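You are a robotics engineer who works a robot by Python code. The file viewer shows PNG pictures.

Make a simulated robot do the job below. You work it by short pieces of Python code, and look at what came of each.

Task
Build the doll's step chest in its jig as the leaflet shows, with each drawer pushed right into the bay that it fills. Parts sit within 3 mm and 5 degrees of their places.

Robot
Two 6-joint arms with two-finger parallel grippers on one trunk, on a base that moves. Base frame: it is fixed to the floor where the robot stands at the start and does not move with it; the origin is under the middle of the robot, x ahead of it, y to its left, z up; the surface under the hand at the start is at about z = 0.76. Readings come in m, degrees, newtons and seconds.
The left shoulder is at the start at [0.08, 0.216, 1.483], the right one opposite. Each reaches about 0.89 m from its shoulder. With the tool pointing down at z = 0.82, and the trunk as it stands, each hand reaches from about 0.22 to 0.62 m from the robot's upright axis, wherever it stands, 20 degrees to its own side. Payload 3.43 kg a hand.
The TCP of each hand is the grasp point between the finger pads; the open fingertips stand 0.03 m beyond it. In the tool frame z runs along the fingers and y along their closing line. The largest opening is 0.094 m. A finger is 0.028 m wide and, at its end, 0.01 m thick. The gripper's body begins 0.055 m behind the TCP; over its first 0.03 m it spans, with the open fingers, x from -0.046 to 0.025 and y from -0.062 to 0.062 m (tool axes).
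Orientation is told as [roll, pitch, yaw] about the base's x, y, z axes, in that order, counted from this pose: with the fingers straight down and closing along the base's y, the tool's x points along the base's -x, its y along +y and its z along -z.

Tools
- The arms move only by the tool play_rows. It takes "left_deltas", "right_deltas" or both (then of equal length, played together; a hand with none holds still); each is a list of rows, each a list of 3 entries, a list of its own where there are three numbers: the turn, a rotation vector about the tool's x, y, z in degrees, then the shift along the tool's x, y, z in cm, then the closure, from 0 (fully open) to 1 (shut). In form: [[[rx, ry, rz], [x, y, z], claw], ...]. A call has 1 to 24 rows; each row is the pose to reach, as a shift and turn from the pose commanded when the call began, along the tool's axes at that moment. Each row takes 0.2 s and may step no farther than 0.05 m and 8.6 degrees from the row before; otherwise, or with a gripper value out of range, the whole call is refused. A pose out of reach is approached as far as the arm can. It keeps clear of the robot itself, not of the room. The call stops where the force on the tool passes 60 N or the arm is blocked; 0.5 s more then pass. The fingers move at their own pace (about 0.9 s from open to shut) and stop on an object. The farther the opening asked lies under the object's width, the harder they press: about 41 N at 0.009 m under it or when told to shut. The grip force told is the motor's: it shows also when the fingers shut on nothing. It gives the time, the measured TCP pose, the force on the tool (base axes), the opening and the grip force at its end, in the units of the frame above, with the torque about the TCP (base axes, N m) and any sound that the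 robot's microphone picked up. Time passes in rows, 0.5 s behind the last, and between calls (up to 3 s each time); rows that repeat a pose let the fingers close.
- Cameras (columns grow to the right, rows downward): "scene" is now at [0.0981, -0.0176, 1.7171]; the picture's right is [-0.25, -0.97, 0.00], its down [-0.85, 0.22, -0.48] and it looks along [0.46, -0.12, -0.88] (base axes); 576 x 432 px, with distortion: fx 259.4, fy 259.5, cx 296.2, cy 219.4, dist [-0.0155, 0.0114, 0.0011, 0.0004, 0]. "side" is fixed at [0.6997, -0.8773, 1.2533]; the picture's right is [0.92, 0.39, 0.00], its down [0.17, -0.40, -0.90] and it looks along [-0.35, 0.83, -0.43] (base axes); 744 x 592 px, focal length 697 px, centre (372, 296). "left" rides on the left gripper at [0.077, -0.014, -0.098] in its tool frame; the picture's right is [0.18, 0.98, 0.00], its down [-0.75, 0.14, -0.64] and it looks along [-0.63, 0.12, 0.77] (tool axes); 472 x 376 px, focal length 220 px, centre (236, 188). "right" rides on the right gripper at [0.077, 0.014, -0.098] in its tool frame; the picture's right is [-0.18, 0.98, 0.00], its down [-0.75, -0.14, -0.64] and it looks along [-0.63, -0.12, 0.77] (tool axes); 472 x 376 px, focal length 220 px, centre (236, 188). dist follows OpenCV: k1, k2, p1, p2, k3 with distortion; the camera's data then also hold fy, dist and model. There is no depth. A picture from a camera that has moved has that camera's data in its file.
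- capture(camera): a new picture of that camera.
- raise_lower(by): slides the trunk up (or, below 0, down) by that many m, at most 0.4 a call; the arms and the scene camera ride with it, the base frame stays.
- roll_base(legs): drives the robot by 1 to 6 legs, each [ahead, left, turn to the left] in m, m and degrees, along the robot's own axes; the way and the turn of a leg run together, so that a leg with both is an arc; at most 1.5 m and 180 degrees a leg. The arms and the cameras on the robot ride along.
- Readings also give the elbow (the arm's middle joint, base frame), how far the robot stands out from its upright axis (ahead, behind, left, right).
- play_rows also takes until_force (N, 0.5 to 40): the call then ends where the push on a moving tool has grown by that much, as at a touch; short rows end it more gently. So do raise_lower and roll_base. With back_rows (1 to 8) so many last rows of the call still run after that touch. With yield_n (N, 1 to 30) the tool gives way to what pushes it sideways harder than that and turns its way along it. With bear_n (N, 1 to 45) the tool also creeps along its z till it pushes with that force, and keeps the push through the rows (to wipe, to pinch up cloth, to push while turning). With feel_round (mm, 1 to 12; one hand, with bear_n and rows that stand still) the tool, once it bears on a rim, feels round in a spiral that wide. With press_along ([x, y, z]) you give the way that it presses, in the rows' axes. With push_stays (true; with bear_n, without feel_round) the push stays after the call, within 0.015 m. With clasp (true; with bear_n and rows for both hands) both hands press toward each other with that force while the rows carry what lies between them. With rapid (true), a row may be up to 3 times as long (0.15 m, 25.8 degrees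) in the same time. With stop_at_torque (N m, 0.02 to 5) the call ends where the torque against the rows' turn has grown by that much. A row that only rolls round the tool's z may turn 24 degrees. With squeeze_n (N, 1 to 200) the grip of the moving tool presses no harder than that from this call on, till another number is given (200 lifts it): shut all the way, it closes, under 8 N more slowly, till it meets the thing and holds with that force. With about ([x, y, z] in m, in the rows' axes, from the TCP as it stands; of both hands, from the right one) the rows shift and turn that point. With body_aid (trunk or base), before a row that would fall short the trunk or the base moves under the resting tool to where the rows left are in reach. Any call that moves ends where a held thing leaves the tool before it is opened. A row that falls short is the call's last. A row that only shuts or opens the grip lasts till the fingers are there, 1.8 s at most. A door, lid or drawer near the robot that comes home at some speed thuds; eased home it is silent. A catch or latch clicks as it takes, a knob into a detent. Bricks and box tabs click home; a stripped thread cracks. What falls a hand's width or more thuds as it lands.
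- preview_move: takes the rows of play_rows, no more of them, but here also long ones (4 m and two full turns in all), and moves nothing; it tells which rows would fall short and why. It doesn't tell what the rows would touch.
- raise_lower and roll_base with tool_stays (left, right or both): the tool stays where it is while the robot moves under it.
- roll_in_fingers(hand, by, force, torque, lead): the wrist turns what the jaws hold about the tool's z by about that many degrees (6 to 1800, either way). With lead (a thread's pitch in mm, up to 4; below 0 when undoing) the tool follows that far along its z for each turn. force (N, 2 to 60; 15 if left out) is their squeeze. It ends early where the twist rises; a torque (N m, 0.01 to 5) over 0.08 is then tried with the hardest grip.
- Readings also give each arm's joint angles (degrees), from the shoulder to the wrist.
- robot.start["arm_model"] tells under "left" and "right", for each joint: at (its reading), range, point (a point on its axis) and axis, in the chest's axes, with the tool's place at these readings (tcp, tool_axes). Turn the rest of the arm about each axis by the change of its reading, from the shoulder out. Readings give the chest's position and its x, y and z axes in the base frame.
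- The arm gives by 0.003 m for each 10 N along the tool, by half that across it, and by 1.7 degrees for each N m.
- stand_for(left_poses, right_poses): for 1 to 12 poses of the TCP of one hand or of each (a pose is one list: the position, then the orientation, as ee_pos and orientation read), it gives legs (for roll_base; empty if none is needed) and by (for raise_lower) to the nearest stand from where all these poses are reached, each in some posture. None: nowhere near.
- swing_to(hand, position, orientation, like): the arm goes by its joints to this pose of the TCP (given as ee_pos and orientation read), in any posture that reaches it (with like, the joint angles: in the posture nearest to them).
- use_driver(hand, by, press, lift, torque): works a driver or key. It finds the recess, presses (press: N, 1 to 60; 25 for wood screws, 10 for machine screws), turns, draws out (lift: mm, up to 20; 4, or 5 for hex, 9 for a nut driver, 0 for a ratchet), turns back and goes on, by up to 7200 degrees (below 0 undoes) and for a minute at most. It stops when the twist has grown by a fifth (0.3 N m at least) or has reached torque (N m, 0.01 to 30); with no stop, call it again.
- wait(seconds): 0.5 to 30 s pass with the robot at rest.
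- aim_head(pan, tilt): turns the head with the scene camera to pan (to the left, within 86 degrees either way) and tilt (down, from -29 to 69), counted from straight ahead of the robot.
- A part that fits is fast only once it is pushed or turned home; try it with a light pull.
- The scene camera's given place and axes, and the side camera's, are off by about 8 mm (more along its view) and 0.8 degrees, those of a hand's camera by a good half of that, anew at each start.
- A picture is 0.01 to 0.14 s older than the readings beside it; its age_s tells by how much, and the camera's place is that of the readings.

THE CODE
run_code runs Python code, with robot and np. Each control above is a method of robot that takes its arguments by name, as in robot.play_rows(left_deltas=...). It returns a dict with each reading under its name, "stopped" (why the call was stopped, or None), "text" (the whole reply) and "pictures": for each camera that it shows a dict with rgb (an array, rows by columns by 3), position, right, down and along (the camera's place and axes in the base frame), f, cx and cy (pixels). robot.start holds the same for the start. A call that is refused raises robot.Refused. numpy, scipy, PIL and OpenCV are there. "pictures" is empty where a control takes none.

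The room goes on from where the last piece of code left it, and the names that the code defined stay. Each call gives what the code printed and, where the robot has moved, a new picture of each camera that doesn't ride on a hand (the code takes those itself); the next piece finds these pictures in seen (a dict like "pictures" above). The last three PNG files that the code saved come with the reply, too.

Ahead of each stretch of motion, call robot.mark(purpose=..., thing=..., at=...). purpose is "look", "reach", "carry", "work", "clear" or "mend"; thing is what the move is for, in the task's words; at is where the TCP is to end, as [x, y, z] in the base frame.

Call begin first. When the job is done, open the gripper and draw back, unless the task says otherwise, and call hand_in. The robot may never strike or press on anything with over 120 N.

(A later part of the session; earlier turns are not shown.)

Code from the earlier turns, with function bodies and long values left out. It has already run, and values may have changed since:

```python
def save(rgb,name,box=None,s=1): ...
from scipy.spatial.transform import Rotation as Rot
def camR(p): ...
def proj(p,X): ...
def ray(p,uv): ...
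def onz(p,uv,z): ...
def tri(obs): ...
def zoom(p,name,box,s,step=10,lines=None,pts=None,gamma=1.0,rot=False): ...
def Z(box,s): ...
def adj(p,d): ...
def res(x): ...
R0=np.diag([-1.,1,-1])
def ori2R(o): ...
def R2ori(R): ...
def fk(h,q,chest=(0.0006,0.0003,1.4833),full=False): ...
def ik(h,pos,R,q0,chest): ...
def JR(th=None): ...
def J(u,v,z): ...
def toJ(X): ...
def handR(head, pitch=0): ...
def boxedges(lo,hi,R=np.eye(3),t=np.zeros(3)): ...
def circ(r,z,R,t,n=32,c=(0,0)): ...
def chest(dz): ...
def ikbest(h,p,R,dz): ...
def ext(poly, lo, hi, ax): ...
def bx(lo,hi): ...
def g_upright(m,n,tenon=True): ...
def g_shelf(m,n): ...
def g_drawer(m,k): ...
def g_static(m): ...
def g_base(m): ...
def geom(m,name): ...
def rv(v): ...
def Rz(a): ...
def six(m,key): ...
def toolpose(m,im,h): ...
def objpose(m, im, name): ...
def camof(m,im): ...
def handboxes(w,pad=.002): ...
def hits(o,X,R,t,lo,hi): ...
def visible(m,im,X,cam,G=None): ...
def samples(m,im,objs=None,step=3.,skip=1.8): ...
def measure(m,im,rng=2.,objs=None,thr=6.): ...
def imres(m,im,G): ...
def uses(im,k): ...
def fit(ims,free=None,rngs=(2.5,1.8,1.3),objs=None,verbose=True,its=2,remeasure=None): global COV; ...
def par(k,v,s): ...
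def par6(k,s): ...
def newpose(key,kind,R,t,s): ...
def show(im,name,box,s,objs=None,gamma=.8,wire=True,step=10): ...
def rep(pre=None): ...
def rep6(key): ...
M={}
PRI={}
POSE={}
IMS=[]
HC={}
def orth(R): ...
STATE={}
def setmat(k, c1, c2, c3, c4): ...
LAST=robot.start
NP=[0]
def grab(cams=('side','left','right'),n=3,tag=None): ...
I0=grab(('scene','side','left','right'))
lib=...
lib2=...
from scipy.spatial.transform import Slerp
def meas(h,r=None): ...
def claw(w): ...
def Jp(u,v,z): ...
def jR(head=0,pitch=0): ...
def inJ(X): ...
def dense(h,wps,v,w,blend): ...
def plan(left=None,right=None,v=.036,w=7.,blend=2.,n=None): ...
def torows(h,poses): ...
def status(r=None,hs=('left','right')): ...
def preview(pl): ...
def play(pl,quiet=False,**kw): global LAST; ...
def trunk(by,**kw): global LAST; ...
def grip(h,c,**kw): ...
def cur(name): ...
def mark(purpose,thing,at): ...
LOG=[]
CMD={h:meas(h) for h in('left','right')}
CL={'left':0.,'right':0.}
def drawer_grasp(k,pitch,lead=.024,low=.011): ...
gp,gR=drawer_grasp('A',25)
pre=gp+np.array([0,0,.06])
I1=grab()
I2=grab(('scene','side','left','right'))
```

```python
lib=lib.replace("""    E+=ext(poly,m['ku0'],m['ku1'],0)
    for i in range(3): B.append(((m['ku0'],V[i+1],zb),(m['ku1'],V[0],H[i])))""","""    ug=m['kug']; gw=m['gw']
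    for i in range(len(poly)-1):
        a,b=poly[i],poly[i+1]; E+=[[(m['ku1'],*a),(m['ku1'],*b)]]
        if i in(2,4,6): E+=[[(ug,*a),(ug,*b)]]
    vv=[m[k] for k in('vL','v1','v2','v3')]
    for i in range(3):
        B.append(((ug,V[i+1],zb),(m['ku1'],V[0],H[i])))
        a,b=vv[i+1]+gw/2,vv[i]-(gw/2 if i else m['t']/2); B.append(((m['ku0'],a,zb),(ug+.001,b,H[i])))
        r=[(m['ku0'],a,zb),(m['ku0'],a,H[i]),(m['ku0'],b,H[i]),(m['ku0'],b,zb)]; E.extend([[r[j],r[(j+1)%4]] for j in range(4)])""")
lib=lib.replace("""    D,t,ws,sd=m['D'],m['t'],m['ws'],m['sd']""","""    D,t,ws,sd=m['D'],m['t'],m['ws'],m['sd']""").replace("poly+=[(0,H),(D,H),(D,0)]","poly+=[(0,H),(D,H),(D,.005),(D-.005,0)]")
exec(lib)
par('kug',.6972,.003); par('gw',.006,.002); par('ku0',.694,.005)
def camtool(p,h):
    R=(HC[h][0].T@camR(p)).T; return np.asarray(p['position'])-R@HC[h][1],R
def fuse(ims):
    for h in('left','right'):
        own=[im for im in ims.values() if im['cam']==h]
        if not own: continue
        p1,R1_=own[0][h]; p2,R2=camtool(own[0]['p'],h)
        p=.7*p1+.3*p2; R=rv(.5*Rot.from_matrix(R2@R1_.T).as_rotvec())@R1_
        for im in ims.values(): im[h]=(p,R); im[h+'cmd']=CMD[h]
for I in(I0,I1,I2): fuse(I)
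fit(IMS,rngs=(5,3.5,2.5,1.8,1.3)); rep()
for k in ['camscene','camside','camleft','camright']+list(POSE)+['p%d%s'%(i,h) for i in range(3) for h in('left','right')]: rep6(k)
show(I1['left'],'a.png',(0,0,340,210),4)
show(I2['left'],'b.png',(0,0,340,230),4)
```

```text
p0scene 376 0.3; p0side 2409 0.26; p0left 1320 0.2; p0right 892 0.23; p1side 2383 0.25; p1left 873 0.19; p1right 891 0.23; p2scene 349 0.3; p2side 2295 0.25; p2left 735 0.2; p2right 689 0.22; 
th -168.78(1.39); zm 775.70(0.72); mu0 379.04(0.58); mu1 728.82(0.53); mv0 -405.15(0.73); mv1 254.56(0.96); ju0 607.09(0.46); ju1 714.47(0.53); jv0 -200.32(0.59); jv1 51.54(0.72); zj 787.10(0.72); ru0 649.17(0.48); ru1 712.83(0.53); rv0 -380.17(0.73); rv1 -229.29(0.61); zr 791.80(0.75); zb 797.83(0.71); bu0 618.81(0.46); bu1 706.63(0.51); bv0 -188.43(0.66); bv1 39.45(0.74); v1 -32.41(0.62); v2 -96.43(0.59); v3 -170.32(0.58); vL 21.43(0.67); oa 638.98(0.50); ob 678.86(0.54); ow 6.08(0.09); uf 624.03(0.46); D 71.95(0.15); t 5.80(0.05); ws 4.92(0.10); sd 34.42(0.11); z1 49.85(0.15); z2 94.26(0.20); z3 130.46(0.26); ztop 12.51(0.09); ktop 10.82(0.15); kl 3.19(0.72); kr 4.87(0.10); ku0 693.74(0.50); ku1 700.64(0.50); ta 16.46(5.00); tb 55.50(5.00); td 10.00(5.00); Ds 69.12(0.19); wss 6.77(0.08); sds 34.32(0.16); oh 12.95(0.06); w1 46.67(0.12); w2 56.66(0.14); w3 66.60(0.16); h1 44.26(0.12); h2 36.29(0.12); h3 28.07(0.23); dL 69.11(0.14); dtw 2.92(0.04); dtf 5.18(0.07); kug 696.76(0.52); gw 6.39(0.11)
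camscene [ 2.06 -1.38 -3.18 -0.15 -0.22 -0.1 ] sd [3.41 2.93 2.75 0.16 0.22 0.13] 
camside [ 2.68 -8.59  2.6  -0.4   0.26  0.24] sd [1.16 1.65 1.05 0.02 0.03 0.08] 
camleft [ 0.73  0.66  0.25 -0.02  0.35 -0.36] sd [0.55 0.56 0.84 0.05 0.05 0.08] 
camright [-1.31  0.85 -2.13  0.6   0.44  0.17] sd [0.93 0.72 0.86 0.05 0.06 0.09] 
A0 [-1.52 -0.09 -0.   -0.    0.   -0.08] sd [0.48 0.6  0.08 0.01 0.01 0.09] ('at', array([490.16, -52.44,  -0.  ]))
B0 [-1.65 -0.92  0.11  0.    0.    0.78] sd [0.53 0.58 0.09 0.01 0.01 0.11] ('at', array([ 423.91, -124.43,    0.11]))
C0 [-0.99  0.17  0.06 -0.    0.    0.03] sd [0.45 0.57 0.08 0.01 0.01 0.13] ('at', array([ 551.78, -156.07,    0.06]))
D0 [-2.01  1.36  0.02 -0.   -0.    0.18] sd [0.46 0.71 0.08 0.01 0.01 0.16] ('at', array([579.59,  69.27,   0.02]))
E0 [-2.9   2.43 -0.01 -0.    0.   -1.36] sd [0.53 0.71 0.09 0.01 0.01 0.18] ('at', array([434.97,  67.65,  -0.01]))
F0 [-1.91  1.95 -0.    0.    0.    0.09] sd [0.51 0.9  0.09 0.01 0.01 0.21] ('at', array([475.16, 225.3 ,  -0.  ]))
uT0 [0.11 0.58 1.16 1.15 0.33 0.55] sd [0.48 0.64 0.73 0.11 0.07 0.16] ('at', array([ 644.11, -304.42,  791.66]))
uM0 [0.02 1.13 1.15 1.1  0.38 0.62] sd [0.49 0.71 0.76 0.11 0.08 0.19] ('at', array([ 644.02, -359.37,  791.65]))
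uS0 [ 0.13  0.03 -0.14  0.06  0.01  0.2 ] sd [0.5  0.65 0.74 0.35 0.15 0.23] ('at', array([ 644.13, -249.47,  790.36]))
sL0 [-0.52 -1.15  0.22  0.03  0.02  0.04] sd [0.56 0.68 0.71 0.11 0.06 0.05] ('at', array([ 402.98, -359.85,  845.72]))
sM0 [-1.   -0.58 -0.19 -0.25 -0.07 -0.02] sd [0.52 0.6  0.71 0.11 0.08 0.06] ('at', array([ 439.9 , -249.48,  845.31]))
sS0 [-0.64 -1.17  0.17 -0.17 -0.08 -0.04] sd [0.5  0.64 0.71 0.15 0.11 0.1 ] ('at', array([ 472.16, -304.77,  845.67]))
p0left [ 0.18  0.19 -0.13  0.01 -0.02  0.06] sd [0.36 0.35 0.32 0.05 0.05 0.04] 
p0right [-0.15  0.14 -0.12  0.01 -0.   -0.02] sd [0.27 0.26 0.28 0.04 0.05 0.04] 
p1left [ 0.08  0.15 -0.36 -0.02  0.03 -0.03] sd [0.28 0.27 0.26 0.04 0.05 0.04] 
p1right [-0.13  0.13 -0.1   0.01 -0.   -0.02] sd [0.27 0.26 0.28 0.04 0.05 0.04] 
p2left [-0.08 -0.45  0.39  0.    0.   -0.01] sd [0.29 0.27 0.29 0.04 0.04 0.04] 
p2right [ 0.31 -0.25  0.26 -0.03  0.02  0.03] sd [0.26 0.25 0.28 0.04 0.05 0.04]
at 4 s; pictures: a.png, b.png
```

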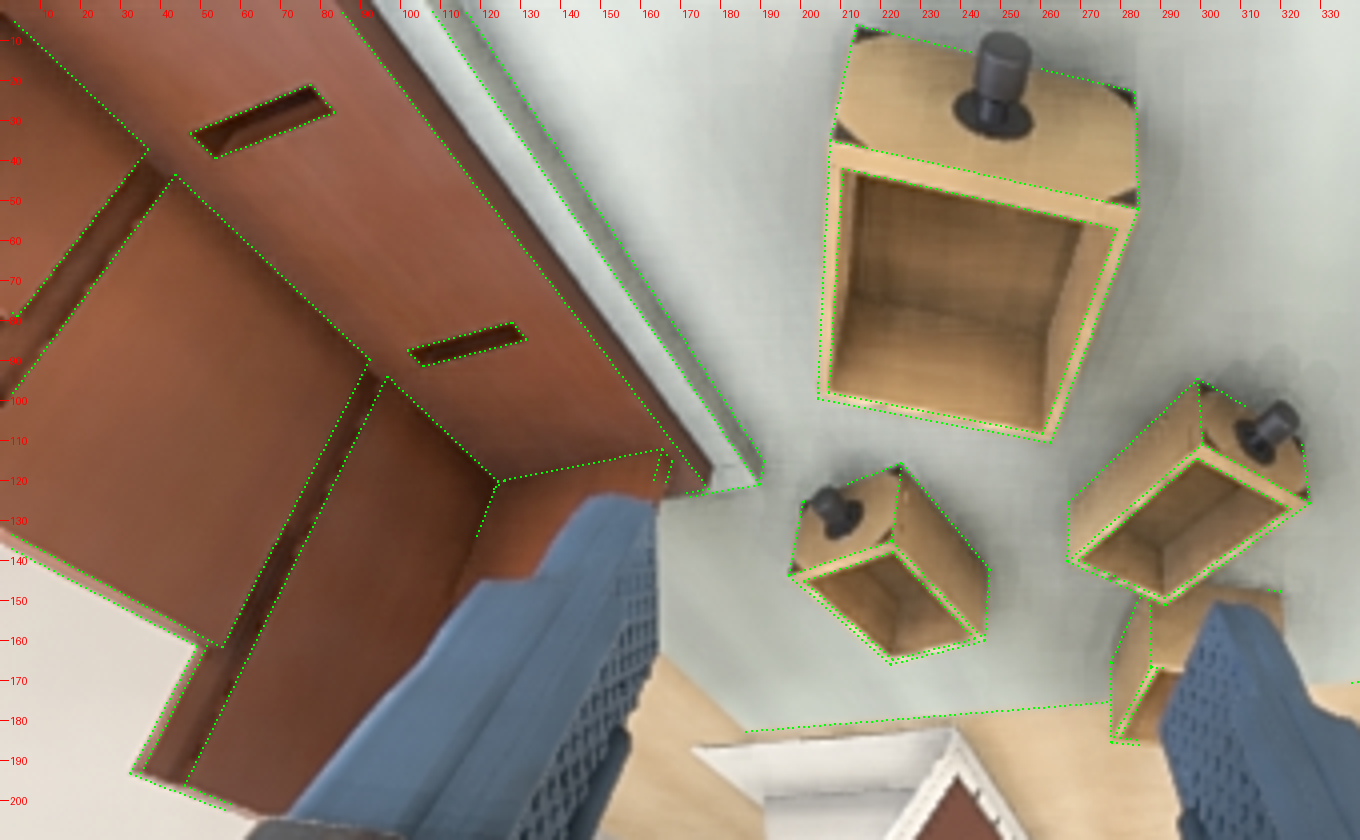

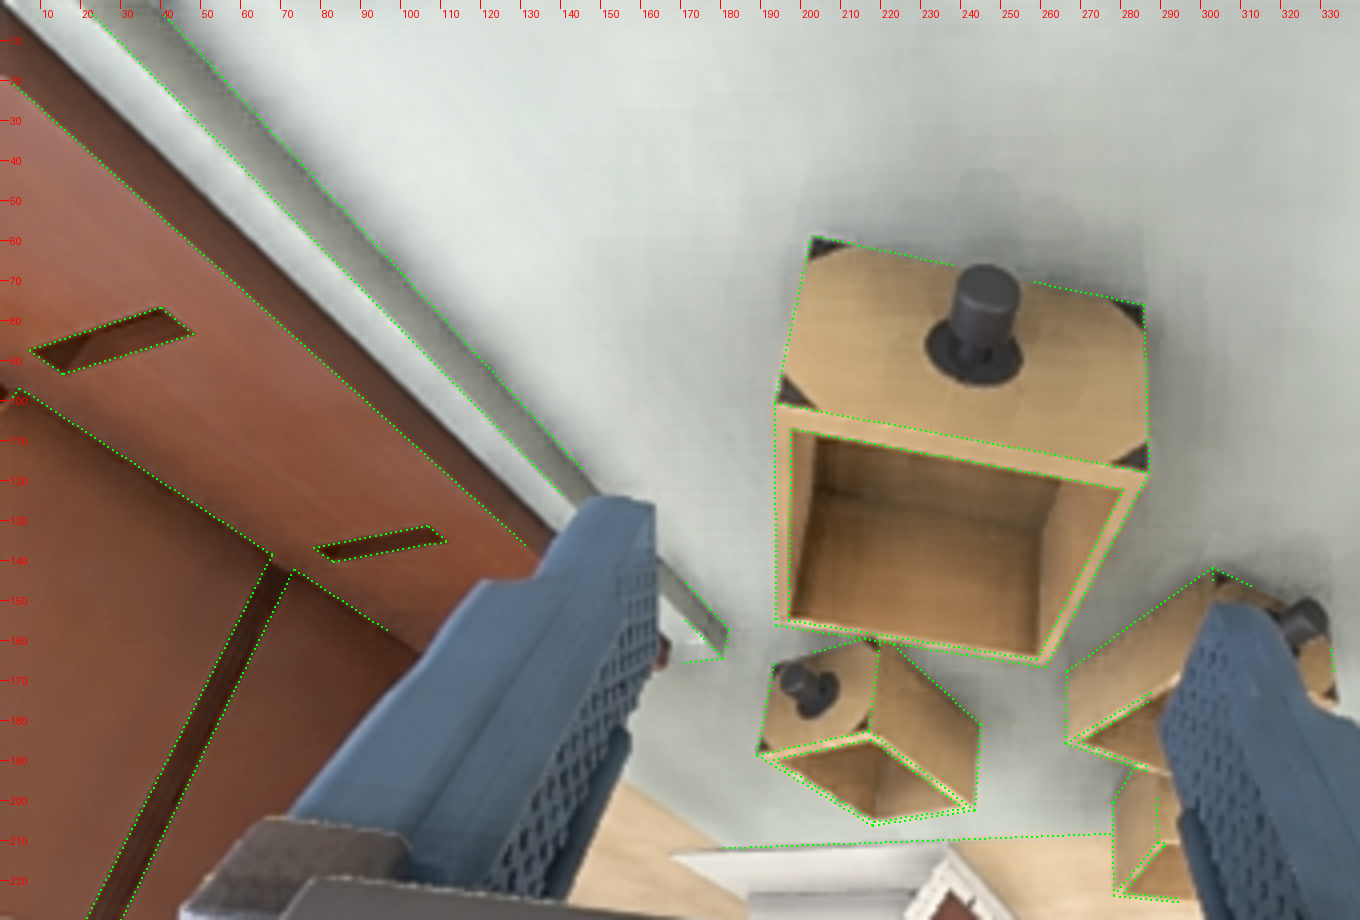

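```python
gp,gR=drawer_grasp('A',25)
play(plan(left=[(gp,gR,claw(.080))],v=.025))
r=grip('left',1.0,squeeze_n=20)
def attach(name,h,sig,centre=True):
    R,t=cur(name); pt,Rt=CMD[h]
    key=name+'h%d'%NP[0]; newpose(key,h,Rt.T@R,Rt.T@(t-pt),sig); STATE[name]=key; return key
kA=attach('A','left',[.0015,.0015,.0015,.015,.02,.015])
def look(cams=('side','left','right')):
    I=grab(cams); fuse(I); return I
I3=look(('side','left'))
show(I3['left'],'a.png',(100,50,400,270),4)
```

```text
left uvz [489.4 -53.4 819.5] err [-0.1  0.2 -0.3] [ 0.3   0.15 -0.07] F [-1.4 -0.4  0. ] M [ 0.01 -0.01  0.01] w 0.0798 grip 0.1 q [-51, 38, 0, 32, -25, -78, 111]
t 6.3 stopped None chest z 1.4081 ["left joints allow a turn about the tool's z of: [280.0, -60.0]"]
left uvz [489.3 -52.2 821.3] err [-0.2  1.4  1.5] [0.13 0.24 0.03] F [-0.5 -0.8  0.8] M [0.06 0.03 0.04] w 0.0666 grip 19.4 q [-51, 38, 0, 32, -25, -78, 110]
t 7.4 stopped None chest z 1.4081 ["left joints allow a turn about the tool's z of: [280.0, -60.0]"]
at 7 s; pictures: scene, side, a.png
```

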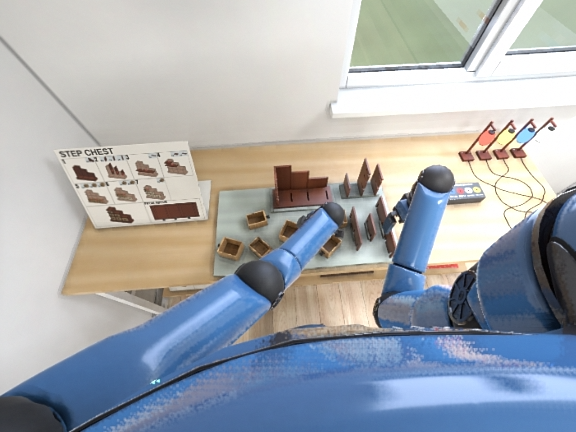

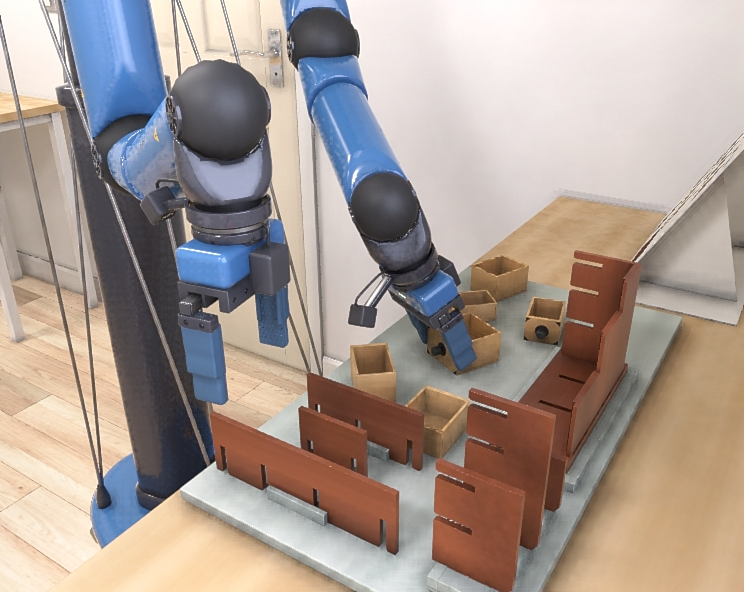

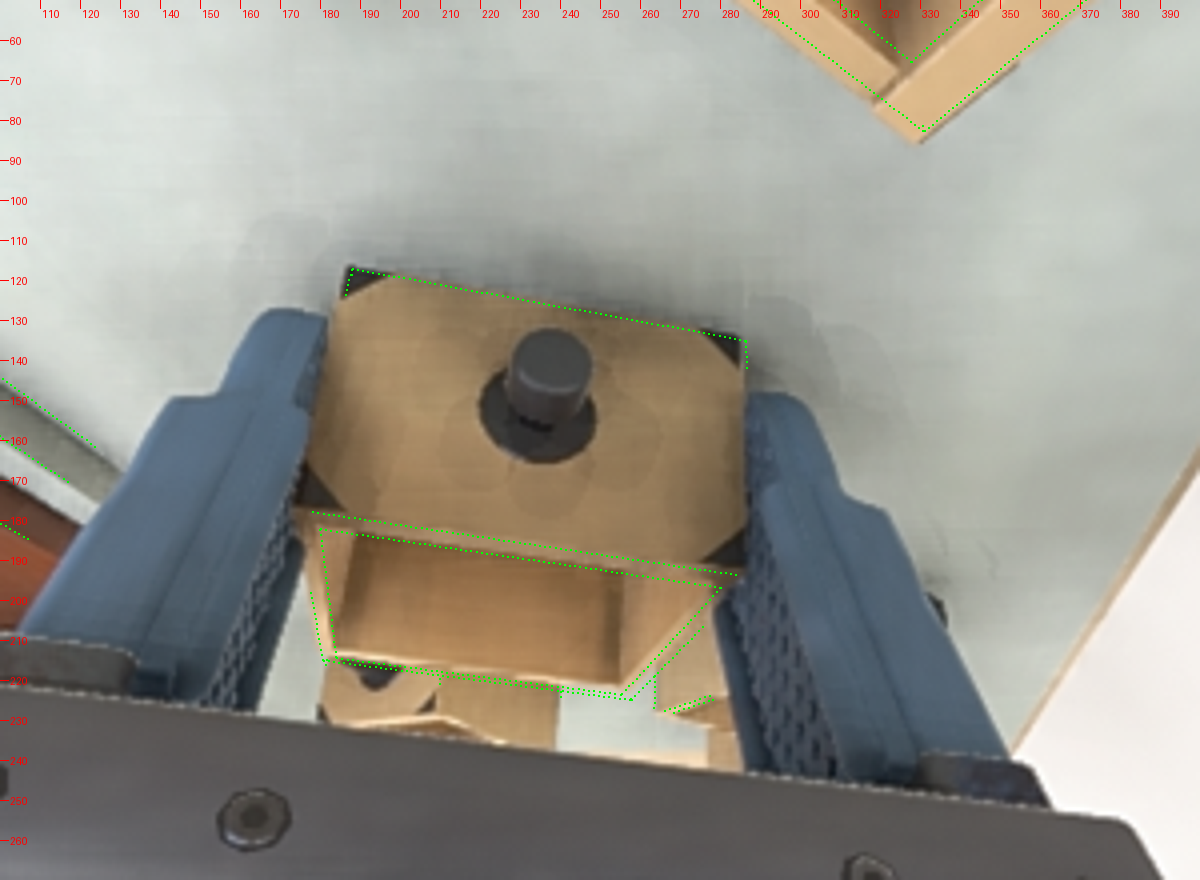

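```python
for k in list(PRI):
    if k[0]=='p' and '.' in k and k[1].isdigit() and int(k[-1])<3 and 'scene' not in k: PRI[k]=(0,.0006)
lib3=r'''
def fakeim(cam,left,right,state=None,lw=.066,rw=.005):
    par6('pfleft',[0]*6);par6('pfright',[0]*6);par6('pfscene',[0]*6)
    p=dict([im for im in IMS if im['cam']==cam][-1]['p']); p['rgb']=np.full_like(p['rgb'],255)
    im=dict(name='f',pk='pf',cam=cam,p=p,state=state or dict(STATE),chest=np.array(LAST['chest position']),left=left,right=right,leftw=lw,rightw=rw)
    for h in('left','right'):
        q,e,ok=ikbest(h,*im[h],im['chest'][2]-1.4833); im[h+'e']=fk(h,q,im['chest'],True)[2][3]
    return im
'''
exec(lib3)
rp=(Jp(.66,-.0324,.96),jR())
for (u,v,z,hd,pt) in[(.53,.19,1.03,-10,25),(.50,.17,1.02,-15,25),(.52,.17,1.03,-90,25),(.50,.16,1.03,-45,25),(.50,.18,1.02,-80,30),(.56,.19,1.03,-20,25)]:
    im=fakeim('left',(Jp(u,v,z),jR(hd,pt)),rp); S,uv,N,cam=samples(M,im,['base'])
    c=proj(cam,[Jp(.624,.021,.848),Jp(.624,-.032,.848),Jp(.624,-.096,.848),Jp(.624,-.17,.848),Jp(.624,.021,.93)])
    X=np.array([Jp(.623,vv,zz) for vv,zz in[(.021,.848),(-.032,.848),(-.096,.848),(-.17,.848),(.021,.892),(.021,.93)]])
    print((u,v,z,hd,pt),len(S),np.round(c).tolist(),visible(M,im,X,cam),ikbest('left',Jp(u,v,z),jR(hd,pt),-.075)[0])
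```

```text
(0.53, 0.19, 1.03, -10, 25) 440 [[120.0, 86.0], [81.0, 84.0], [36.0, 82.0], [-16.0, 79.0], [99.0, 135.0]] [ True  True  True  True  True  True] [ -13.   13.    0.  111.    3. -100.   -6.]
(0.5, 0.17, 1.02, -15, 25) 254 [[152.0, 116.0], [119.0, 116.0], [80.0, 117.0], [38.0, 117.0], [137.0, 163.0]] [ True  True  True  True False False] [ -15.    9.    0.  116.    4. -100.   -8.]
(0.52, 0.17, 1.03, -90, 25) 138 [[292.0, 132.0], [280.0, 151.0], [269.0, 169.0], [260.0, 184.0], [294.0, 178.0]] [ True False False False False False] [  -6.   24.    0.   95.   28. -118.  -80.]
(0.5, 0.16, 1.03, -45, 25) 32 [[218.0, 135.0], [196.0, 144.0], [172.0, 154.0], [150.0, 163.0], [212.0, 177.0]] [False False False False False False] [ -10.   13.    0.  113.   18. -106.  -36.]
(0.5, 0.18, 1.02, -80, 30) 109 [[283.0, 134.0], [268.0, 149.0], [254.0, 163.0], [242.0, 175.0], [282.0, 180.0]] [ True False False False False False] [  -3.   18.    0.  101.   33. -114.  -72.]
(0.56, 0.19, 1.03, -20, 25) 396 [[129.0, 86.0], [95.0, 89.0], [57.0, 93.0], [16.0, 98.0], [109.0, 135.0]] [ True  True  True  True  True  True] [-11.  18.   0. 104.   8. -99. -16.]
at 7 s; pictures: none, as the robot has not moved
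```

```python
WAIT=(Jp(.53,.19,1.03),jR(-15,25))
pl=plan(left=[(CMD['left'][0]+[0,0,.07],None),WAIT],right=[(Jp(.58,-.325,.985),jR(),claw(.045)),(Jp(.679,-.3046,.985),jR(),claw(.03))])
preview(pl)
mark('reach','tall upright',Jp(.679,-.3046,.935))
play(pl)
I4=look()
fit(IMS,rngs=(4,2.5,1.5),remeasure=IMS[-5:]); rep()
for k in ['camleft','camright',kA,'uT0','uM0','uS0']: rep6(k)
show(I4['right'],'a.png',(100,0,472,240),3.8)
show(I4['left'],'b.png',(0,0,340,240),4)
```

```text
rows 16 right hand would fall short: row 4, 5, 6, 7 (row 4: joint 5 at its end (1 is at the shoulder); short by 0.01 m and 1.0 degrees; another posture of the arm reaches the last pose; with body_aid the robot looks for a place from which the rows are in reach)
left uvz [495.3 -14.4 911. ] err [ -34.7 -204.4 -119. ] [ 0.18  0.06 65.55] F [-0.2  0.5  0.2] M [-0.02 -0.01  0.01] w 0.0666 grip 19.6 q [-47, 24, 0, 73, -25, -96, 85]
right uvz [ 484.7 -350.1  954.9] err [-194.3  -45.5  -30.1] [-0.18 -0.31  6.57] F [ 0.6 -0.5  0.3] M [ 0.03 -0.    0.02] w 0.0719 grip 0.1 q [32, 9, 0, 106, 0, -115, -29]
t 9.0 stopped None chest z 1.4081 ['right hand out of reach, approached as far as the arm can: row 5 (row 5: joint 5 at its end (1 is at the shoulder); short by 0.02 m and 1.0 degrees)', "left joints allow a turn about the tool's z of: [250.0, -80.0]", "right joints allow a turn about the tool's z of: [200.0, -140.0]"]
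p3side 2239 0.25; p3left 552 0.22; p4side 2253 0.25; p4left 746 0.21; p4right 904 0.27; 
th -168.75(1.39); zm 775.83(0.66); mu0 379.33(0.59); mu1 728.82(0.55); mv0 -404.88(0.72); mv1 253.90(0.95); ju0 607.17(0.48); ju1 714.43(0.54); jv0 -200.20(0.58); jv1 51.45(0.70); zj 787.15(0.65); ru0 649.23(0.50); ru1 712.86(0.54); rv0 -379.95(0.71); rv1 -229.16(0.60); zr 791.94(0.67); zb 797.87(0.65); bu0 618.87(0.48); bu1 706.63(0.53); bv0 -188.36(0.65); bv1 39.22(0.72); v1 -32.45(0.61); v2 -96.43(0.58); v3 -170.29(0.57); vL 21.43(0.65); oa 639.06(0.50); ob 678.88(0.54); ow 6.07(0.07); uf 624.11(0.48); D 71.89(0.14); t 5.77(0.04); ws 4.81(0.07); sd 34.37(0.10); z1 49.99(0.13); z2 94.25(0.19); z3 130.35(0.25); ztop 12.56(0.07); ktop 10.73(0.12); kl 3.03(0.56); kr 4.85(0.09); ku0 693.78(0.52); ku1 700.68(0.52); ta 16.38(5.00); tb 55.49(5.00); td 10.00(5.00); Ds 68.95(0.17); wss 6.76(0.06); sds 34.14(0.13); oh 12.93(0.05); w1 46.58(0.10); w2 56.64(0.13); w3 66.45(0.15); h1 44.21(0.11); h2 36.21(0.10); h3 28.04(0.16); dL 69.07(0.14); dtw 2.87(0.03); dtf 5.12(0.05); kug 696.78(0.53); gw 6.34(0.08)
camleft [ 0.69  0.7   0.22 -0.02  0.36 -0.37] sd [0.57 0.55 0.72 0.05 0.04 0.08] 
camright [-1.99  1.3  -2.33  0.6   0.48  0.18] sd [0.88 0.72 0.79 0.05 0.05 0.09] 
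Ah3 [ 0.48 -1.02  0.4   0.21  0.5  -0.13] sd [0.53 0.57 0.67 0.21 0.14 0.15] ('at', array([17.88, -1.02, 40.96]))
uT0 [0.12 0.74 1.2  1.11 0.38 0.69] sd [0.5  0.63 0.67 0.1  0.06 0.13] ('at', array([ 644.12, -304.26,  791.7 ]))
uM0 [0.03 1.35 1.24 1.1  0.46 0.71] sd [0.5  0.69 0.68 0.09 0.06 0.15] ('at', array([ 644.03, -359.15,  791.74]))
uS0 [-0.1   0.99 -0.17  1.    0.08  0.42] sd [0.51 0.64 0.67 0.33 0.14 0.23] ('at', array([ 643.9 , -248.51,  790.33]))
at 9 s; pictures: scene, side, a.png, b.png
```

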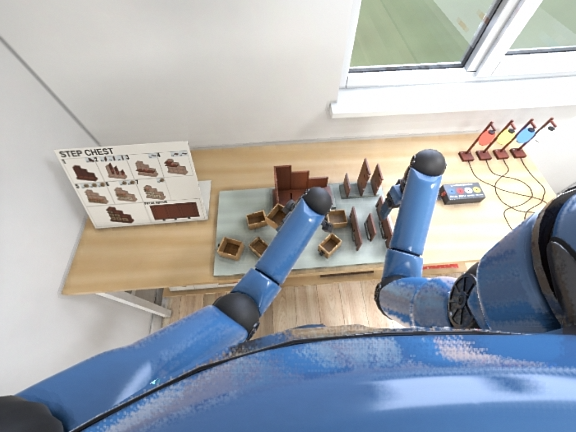

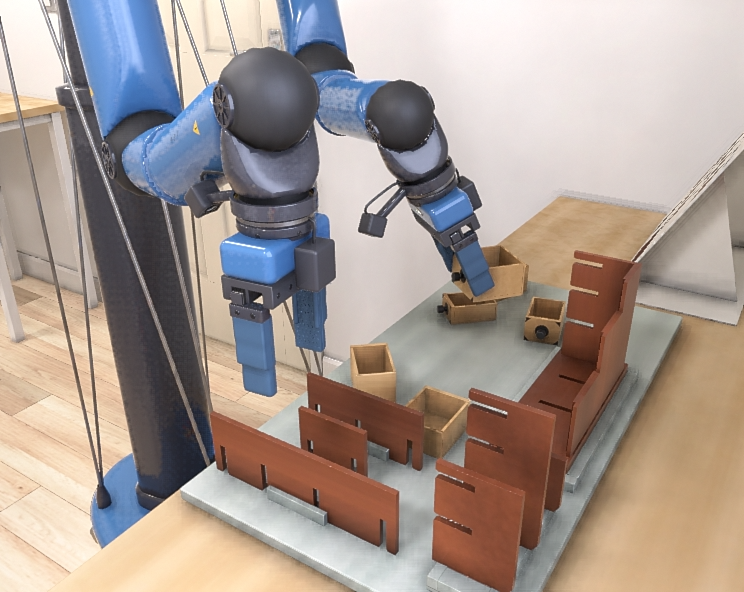

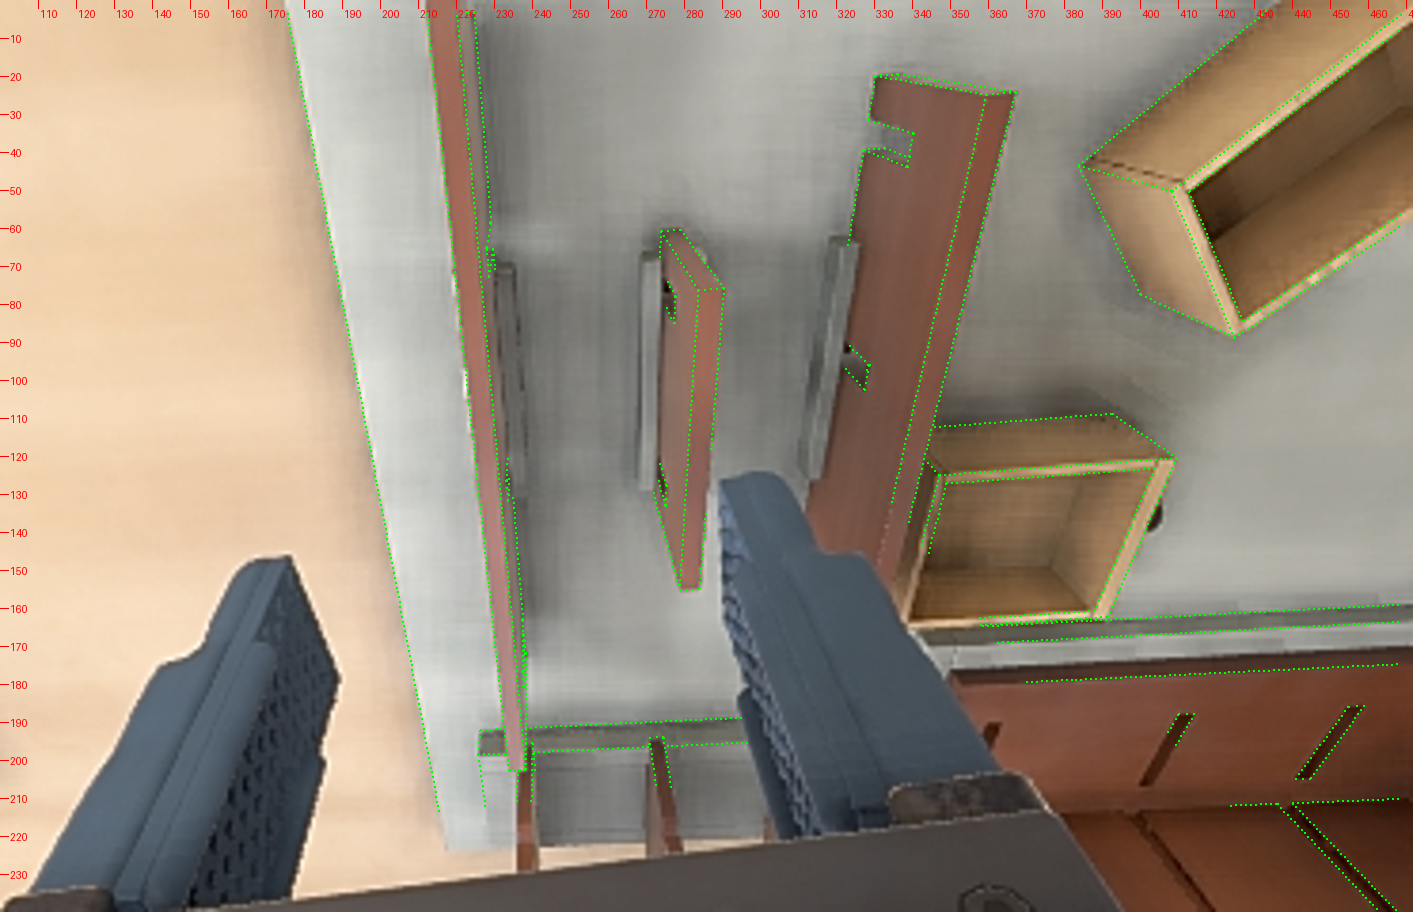

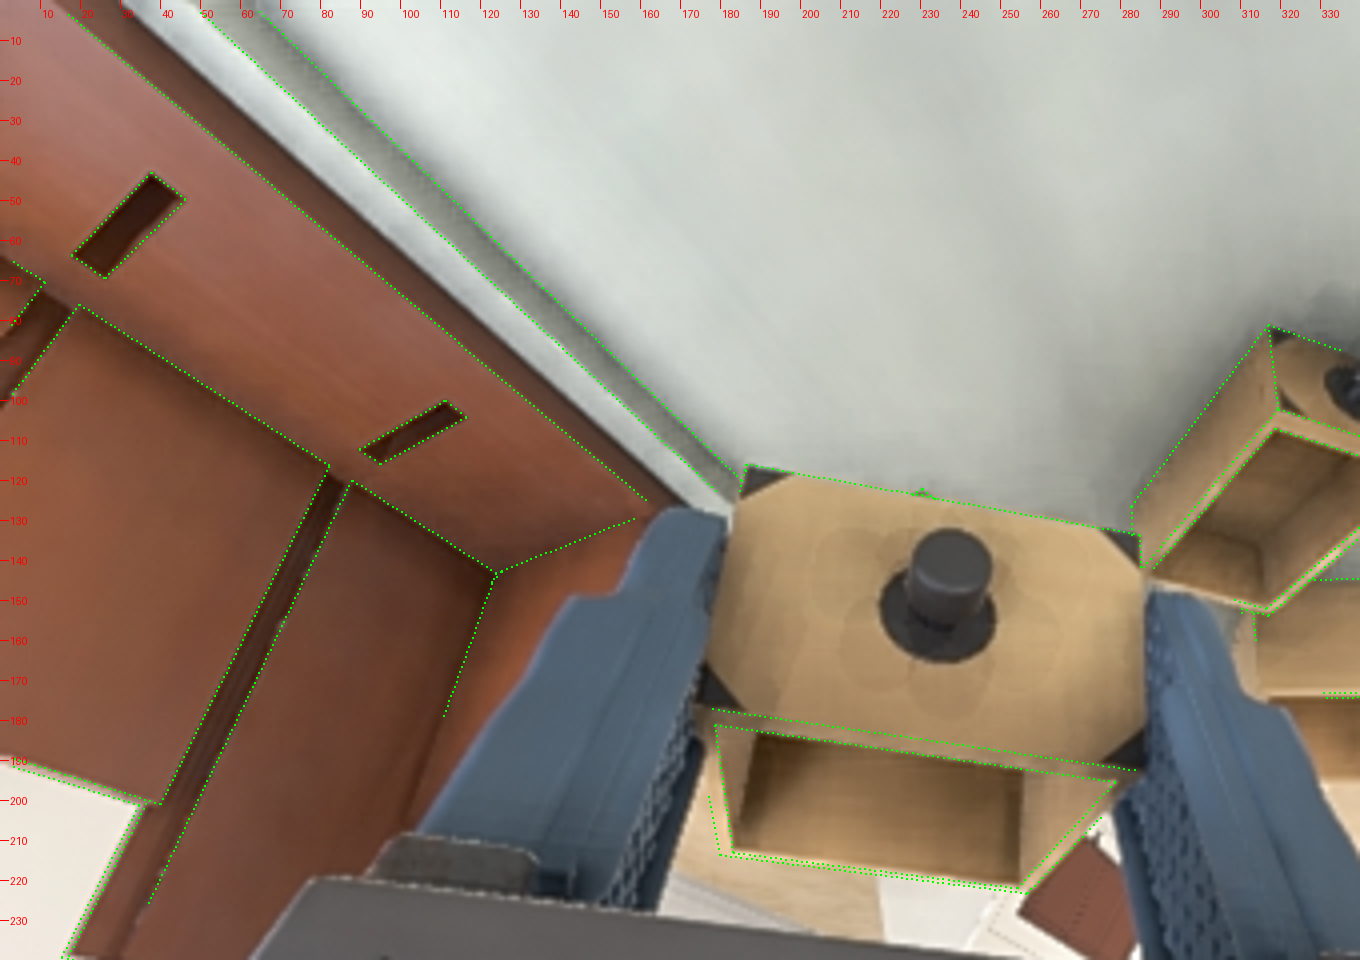

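```python
def reach_ok(pl):
    kw={}
    for h,ps in pl.items():
        idx=np.unique(np.round(np.linspace(0,len(ps)-1,min(24,len(ps)))).astype(int)); kw[h+'_deltas']=torows(h,[ps[i] for i in idx])
    t=robot.preview_move(**kw)['text']
    if 'every row is in reach' not in t: raise RuntimeError(t)
def go(pl,**kw): reach_ok(pl); return play(pl,**kw)
CL['right']=claw(.0719)
for h in('left','right'): CMD[h]=I4[h][h]
pl=plan(left=[WAIT],right=[(Jp(.56,-.33,.963),jR(),claw(.05)),(Jp(.62,-.313,.985),jR(),claw(.04)),(Jp(.679,-.3046,.985),jR(),claw(.03))])
go(pl)
I5=look()
fit(IMS,rngs=(4,2.5,1.5),remeasure=IMS[-3:]); rep()
for k in ['camleft','camright',kA,'uT0','uM0','uS0']: rep6(k)
show(I5['right'],'a.png',(100,0,472,240),3.8)
show(I5['left'],'b.png',(0,0,340,240),4)
```

```text
left uvz [ 532.5  189.6 1030.8] err [ 2.5 -0.4  0.8] [0.38 0.   0.04] F [ 0.1  0.3 -1.4] M [0. 0. 0.] w 0.0666 grip 19.4 q [-12, 14, 0, 111, 5, -100, -11]
right uvz [ 679.7 -303.2  985.3] err [0.7 1.4 0.3] [-0.1  -0.1   0.17] F [0.1 0.1 0.4] M [0.   0.   0.01] w 0.0299 grip 0.1 q [20, 39, 0, 65, 0, -104, -11]
t 11.8 stopped None chest z 1.4081 ["left joints allow a turn about the tool's z of: [160.0, -180.0]", "right joints allow a turn about the tool's z of: [180.0, -160.0]"]
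p5side 2011 0.26; p5left 955 0.3; p5right 820 0.32; 
th -168.98(0.91); zm 775.79(0.62); mu0 379.30(0.46); mu1 729.02(0.36); mv0 -404.87(0.62); mv1 254.85(0.72); ju0 607.37(0.34); ju1 714.64(0.36); jv0 -200.24(0.54); jv1 51.66(0.59); zj 787.19(0.62); ru0 649.31(0.34); ru1 713.03(0.36); rv0 -379.93(0.62); rv1 -229.27(0.56); zr 791.81(0.64); zb 797.92(0.62); bu0 619.06(0.34); bu1 706.86(0.35); bv0 -188.43(0.55); bv1 39.50(0.61); v1 -32.26(0.54); v2 -96.31(0.53); v3 -170.34(0.53); vL 21.78(0.56); oa 639.13(0.35); ob 679.16(0.37); ow 6.07(0.06); uf 624.23(0.33); D 72.12(0.10); t 5.72(0.04); ws 4.90(0.07); sd 34.47(0.08); z1 49.99(0.10); z2 94.11(0.14); z3 130.24(0.17); ztop 12.47(0.06); ktop 10.99(0.10); kl 2.53(0.46); kr 4.90(0.08); ku0 694.06(0.34); ku1 700.99(0.34); ta 16.32(5.00); tb 56.10(4.99); td 10.00(5.00); Ds 69.04(0.13); wss 6.75(0.06); sds 34.16(0.11); oh 12.90(0.04); w1 46.59(0.08); w2 56.67(0.10); w3 66.51(0.11); h1 44.28(0.09); h2 36.28(0.08); h3 28.21(0.15); dL 69.11(0.10); dtw 2.86(0.03); dtf 5.10(0.05); kug 697.15(0.35); gw 6.33(0.07)
camleft [ 0.55  0.73 -0.08 -0.03  0.36 -0.32] sd [0.45 0.42 0.64 0.04 0.04 0.05] 
camright [-1.76  1.19 -2.3   0.55  0.47  0.2 ] sd [0.6  0.54 0.7  0.04 0.04 0.06] 
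Ah3 [ 0.23 -1.05  0.32  0.18  0.62 -0.13] sd [0.42 0.4  0.61 0.18 0.12 0.12] ('at', array([17.63, -1.05, 40.87]))
uT0 [0.01 1.07 0.31 0.63 0.26 0.63] sd [0.35 0.57 0.63 0.07 0.05 0.1 ] ('at', array([ 644.01, -303.93,  790.81]))
uM0 [-0.04  1.56  0.58  0.73  0.35  0.58] sd [0.35 0.6  0.63 0.08 0.06 0.12] ('at', array([ 643.96, -358.94,  791.08]))
uS0 [0.04 0.88 0.05 0.79 0.09 0.11] sd [0.36 0.58 0.64 0.26 0.13 0.19] ('at', array([ 644.04, -248.62,  790.55]))
at 12 s; pictures: scene, side, a.png, b.png
```

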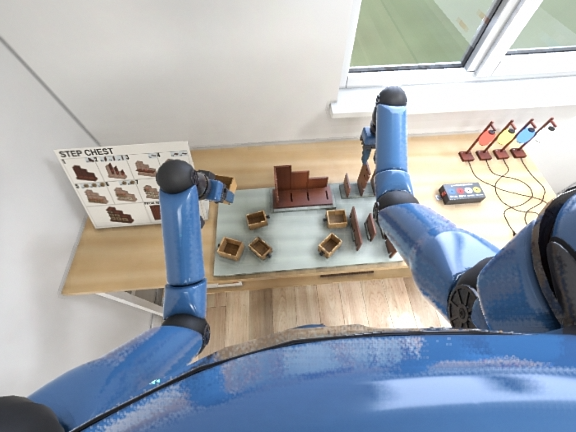

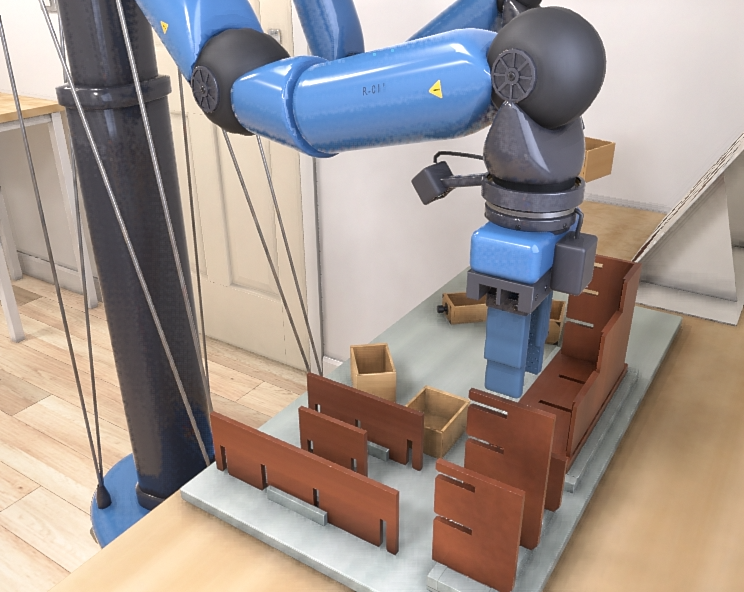

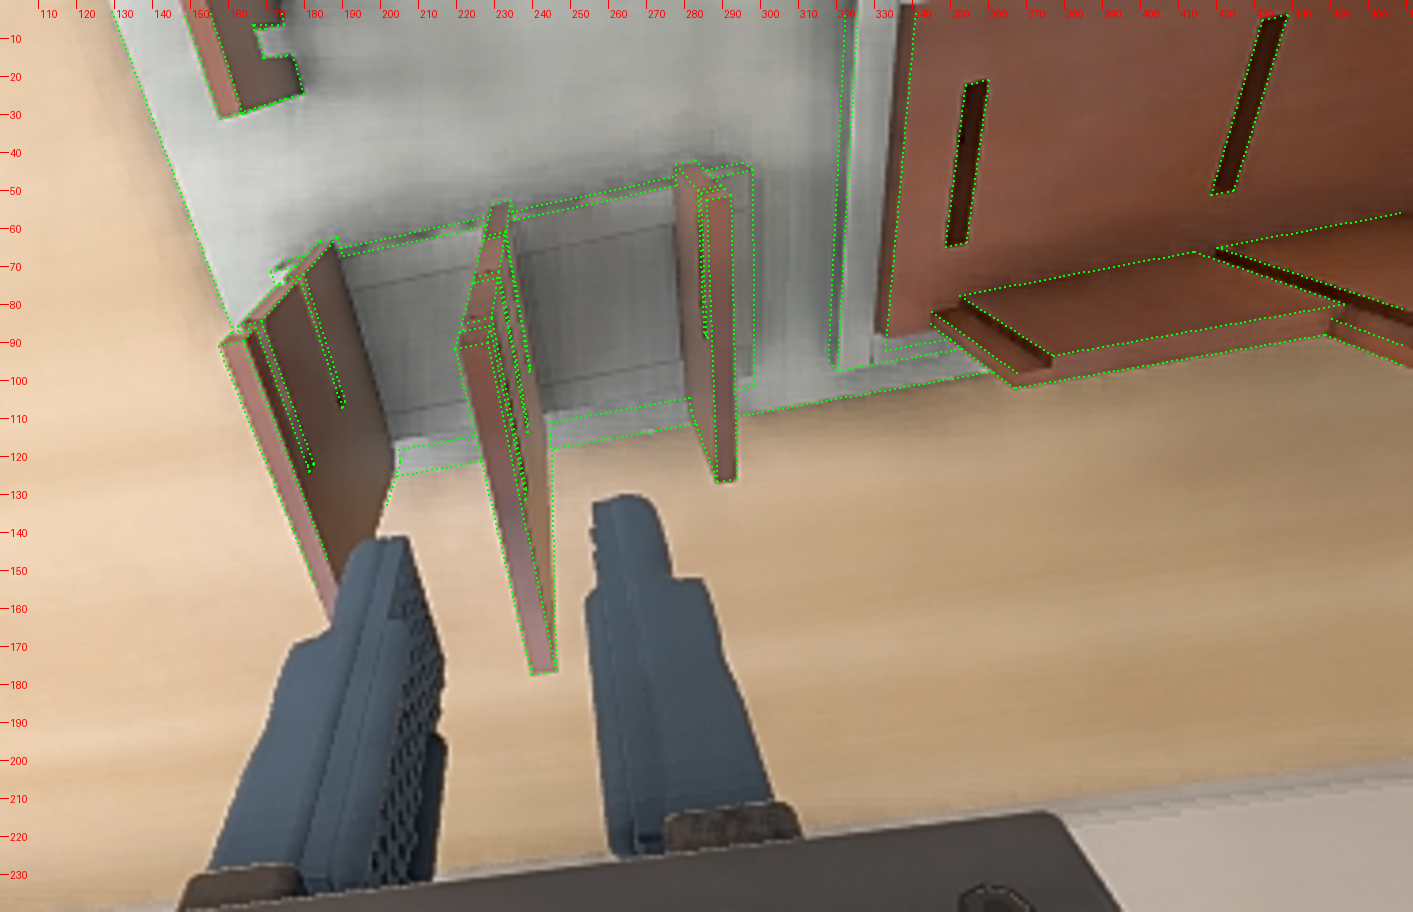

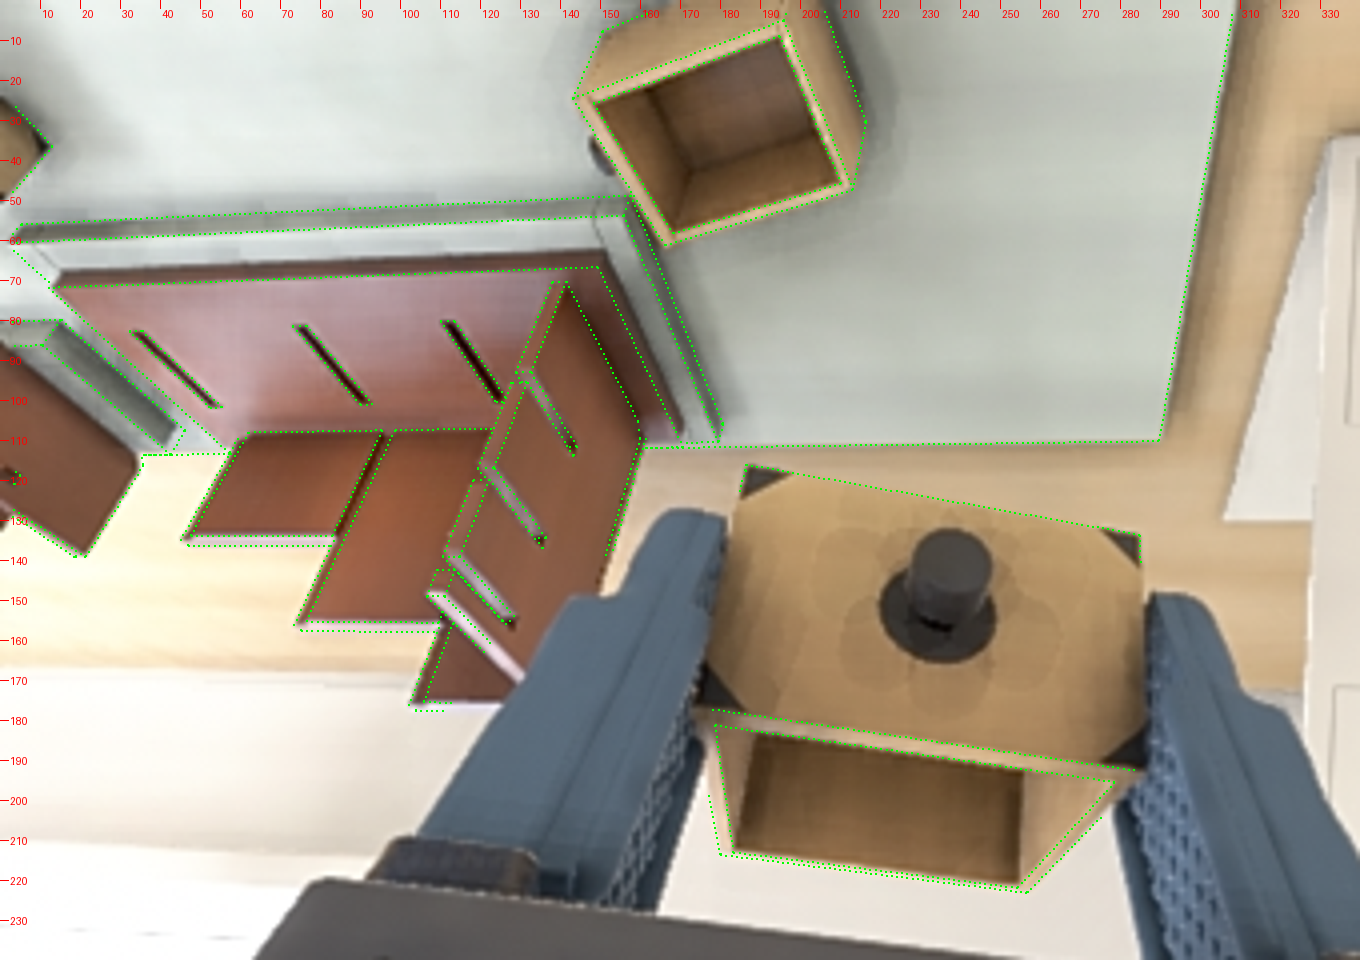

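```python
def sync(I,hs=('left','right')):
    im=next(iter(I.values()))
    for h in hs:
        R,t=toolpose(M,im,h); print(h,'sync',np.round(inJ(t-CMD[h][0])*1000,2),np.round(inJ(np.degrees(Rot.from_matrix(R@CMD[h][1].T).as_rotvec())),2)); CMD[h]=(t,R)
PRI[kA+'.1']=(-POSE[kA][2][1],.0002)
fit(IMS,rngs=(1.5,),remeasure=[]); sync(I5)
for k in ['camleft','camright',kA,'uT0']: rep6(k)
R,t=cur('uT'); g=t+Jp(.035,-.0003,M['z3']+M['ztop']); print(inJ(g))
go(plan(right=[(g,jR(),claw(.018))],v=.022))
r=grip('right',1.0,squeeze_n=200)
```

```text
left sync [ 1.95 -0.68  0.95] [ 0.4   0.09 -0.05]
right sync [0.23 1.11 0.11] [-0.13  0.03  0.16]
camleft [ 0.68  1.56 -0.19 -0.02  0.37 -0.31] sd [0.44 0.23 0.64 0.04 0.04 0.05] 
camright [-1.27  1.33 -2.48  0.55  0.47  0.2 ] sd [0.56 0.54 0.7  0.04 0.04 0.06] 
Ah3 [ 0.3  -0.2   0.4   0.2   0.61 -0.08] sd [0.42 0.18 0.61 0.18 0.12 0.12] ('at', array([17.7 , -0.2 , 40.95]))
uT0 [-0.27  1.27  0.12  0.62  0.25  0.61] sd [0.33 0.57 0.62 0.07 0.05 0.1 ] ('at', array([ 643.73, -303.73,  790.62]))
[ 0.6787 -0.304   0.9335]
right uvz [ 678.4 -303.6  933.6] err [-0.4  0.5  0.1] [ 0.3  -0.2   0.19] F [-0.  -0.5 -0.8] M [ 0.02 -0.01  0.01] w 0.0179 grip 0.0 q [20, 38, 0, 58, 0, -95, -11]
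t 14.0 stopped None chest z 1.4081 ["right joints allow a turn about the tool's z of: [180.0, -160.0]"]
right uvz [ 678.6 -303.6  933.1] err [-0.1  0.4 -0.4] [ 0.2  -0.2   0.19] F [-0.4  0.4  0.1] M [-0.    0.02  0.03] w 0.0094 grip 41.1 q [20, 38, 0, 57, 0, -95, -11]
t 14.5 stopped None chest z 1.4081 ["right joints allow a turn about the tool's z of: [180.0, -160.0]"]
at 15 s; pictures: scene, side
```

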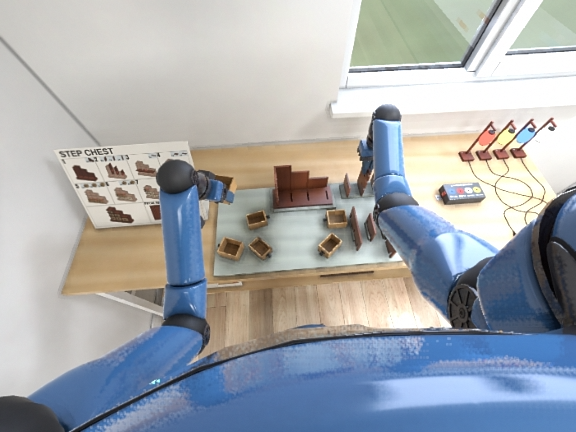

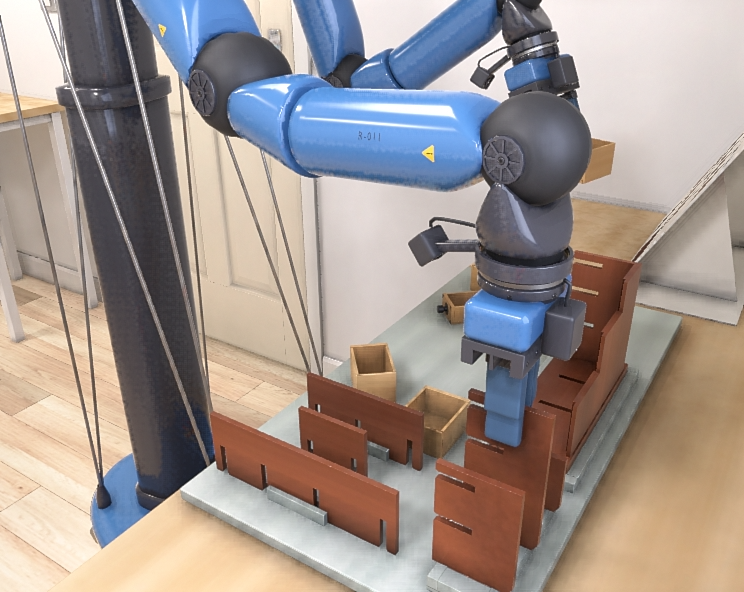

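```python
kT=attach('uT','right',[.001,.001,.001,.012,.012,.012])
I6=look(('side','right'))
show(I6['right'],'a.png',(160,40,320,240),6,wire=False,gamma=.7)
show(I6['right'],'b.png',(160,40,320,240),6,gamma=.7)
```

```text
at 15 s; pictures: a.png, b.png
```

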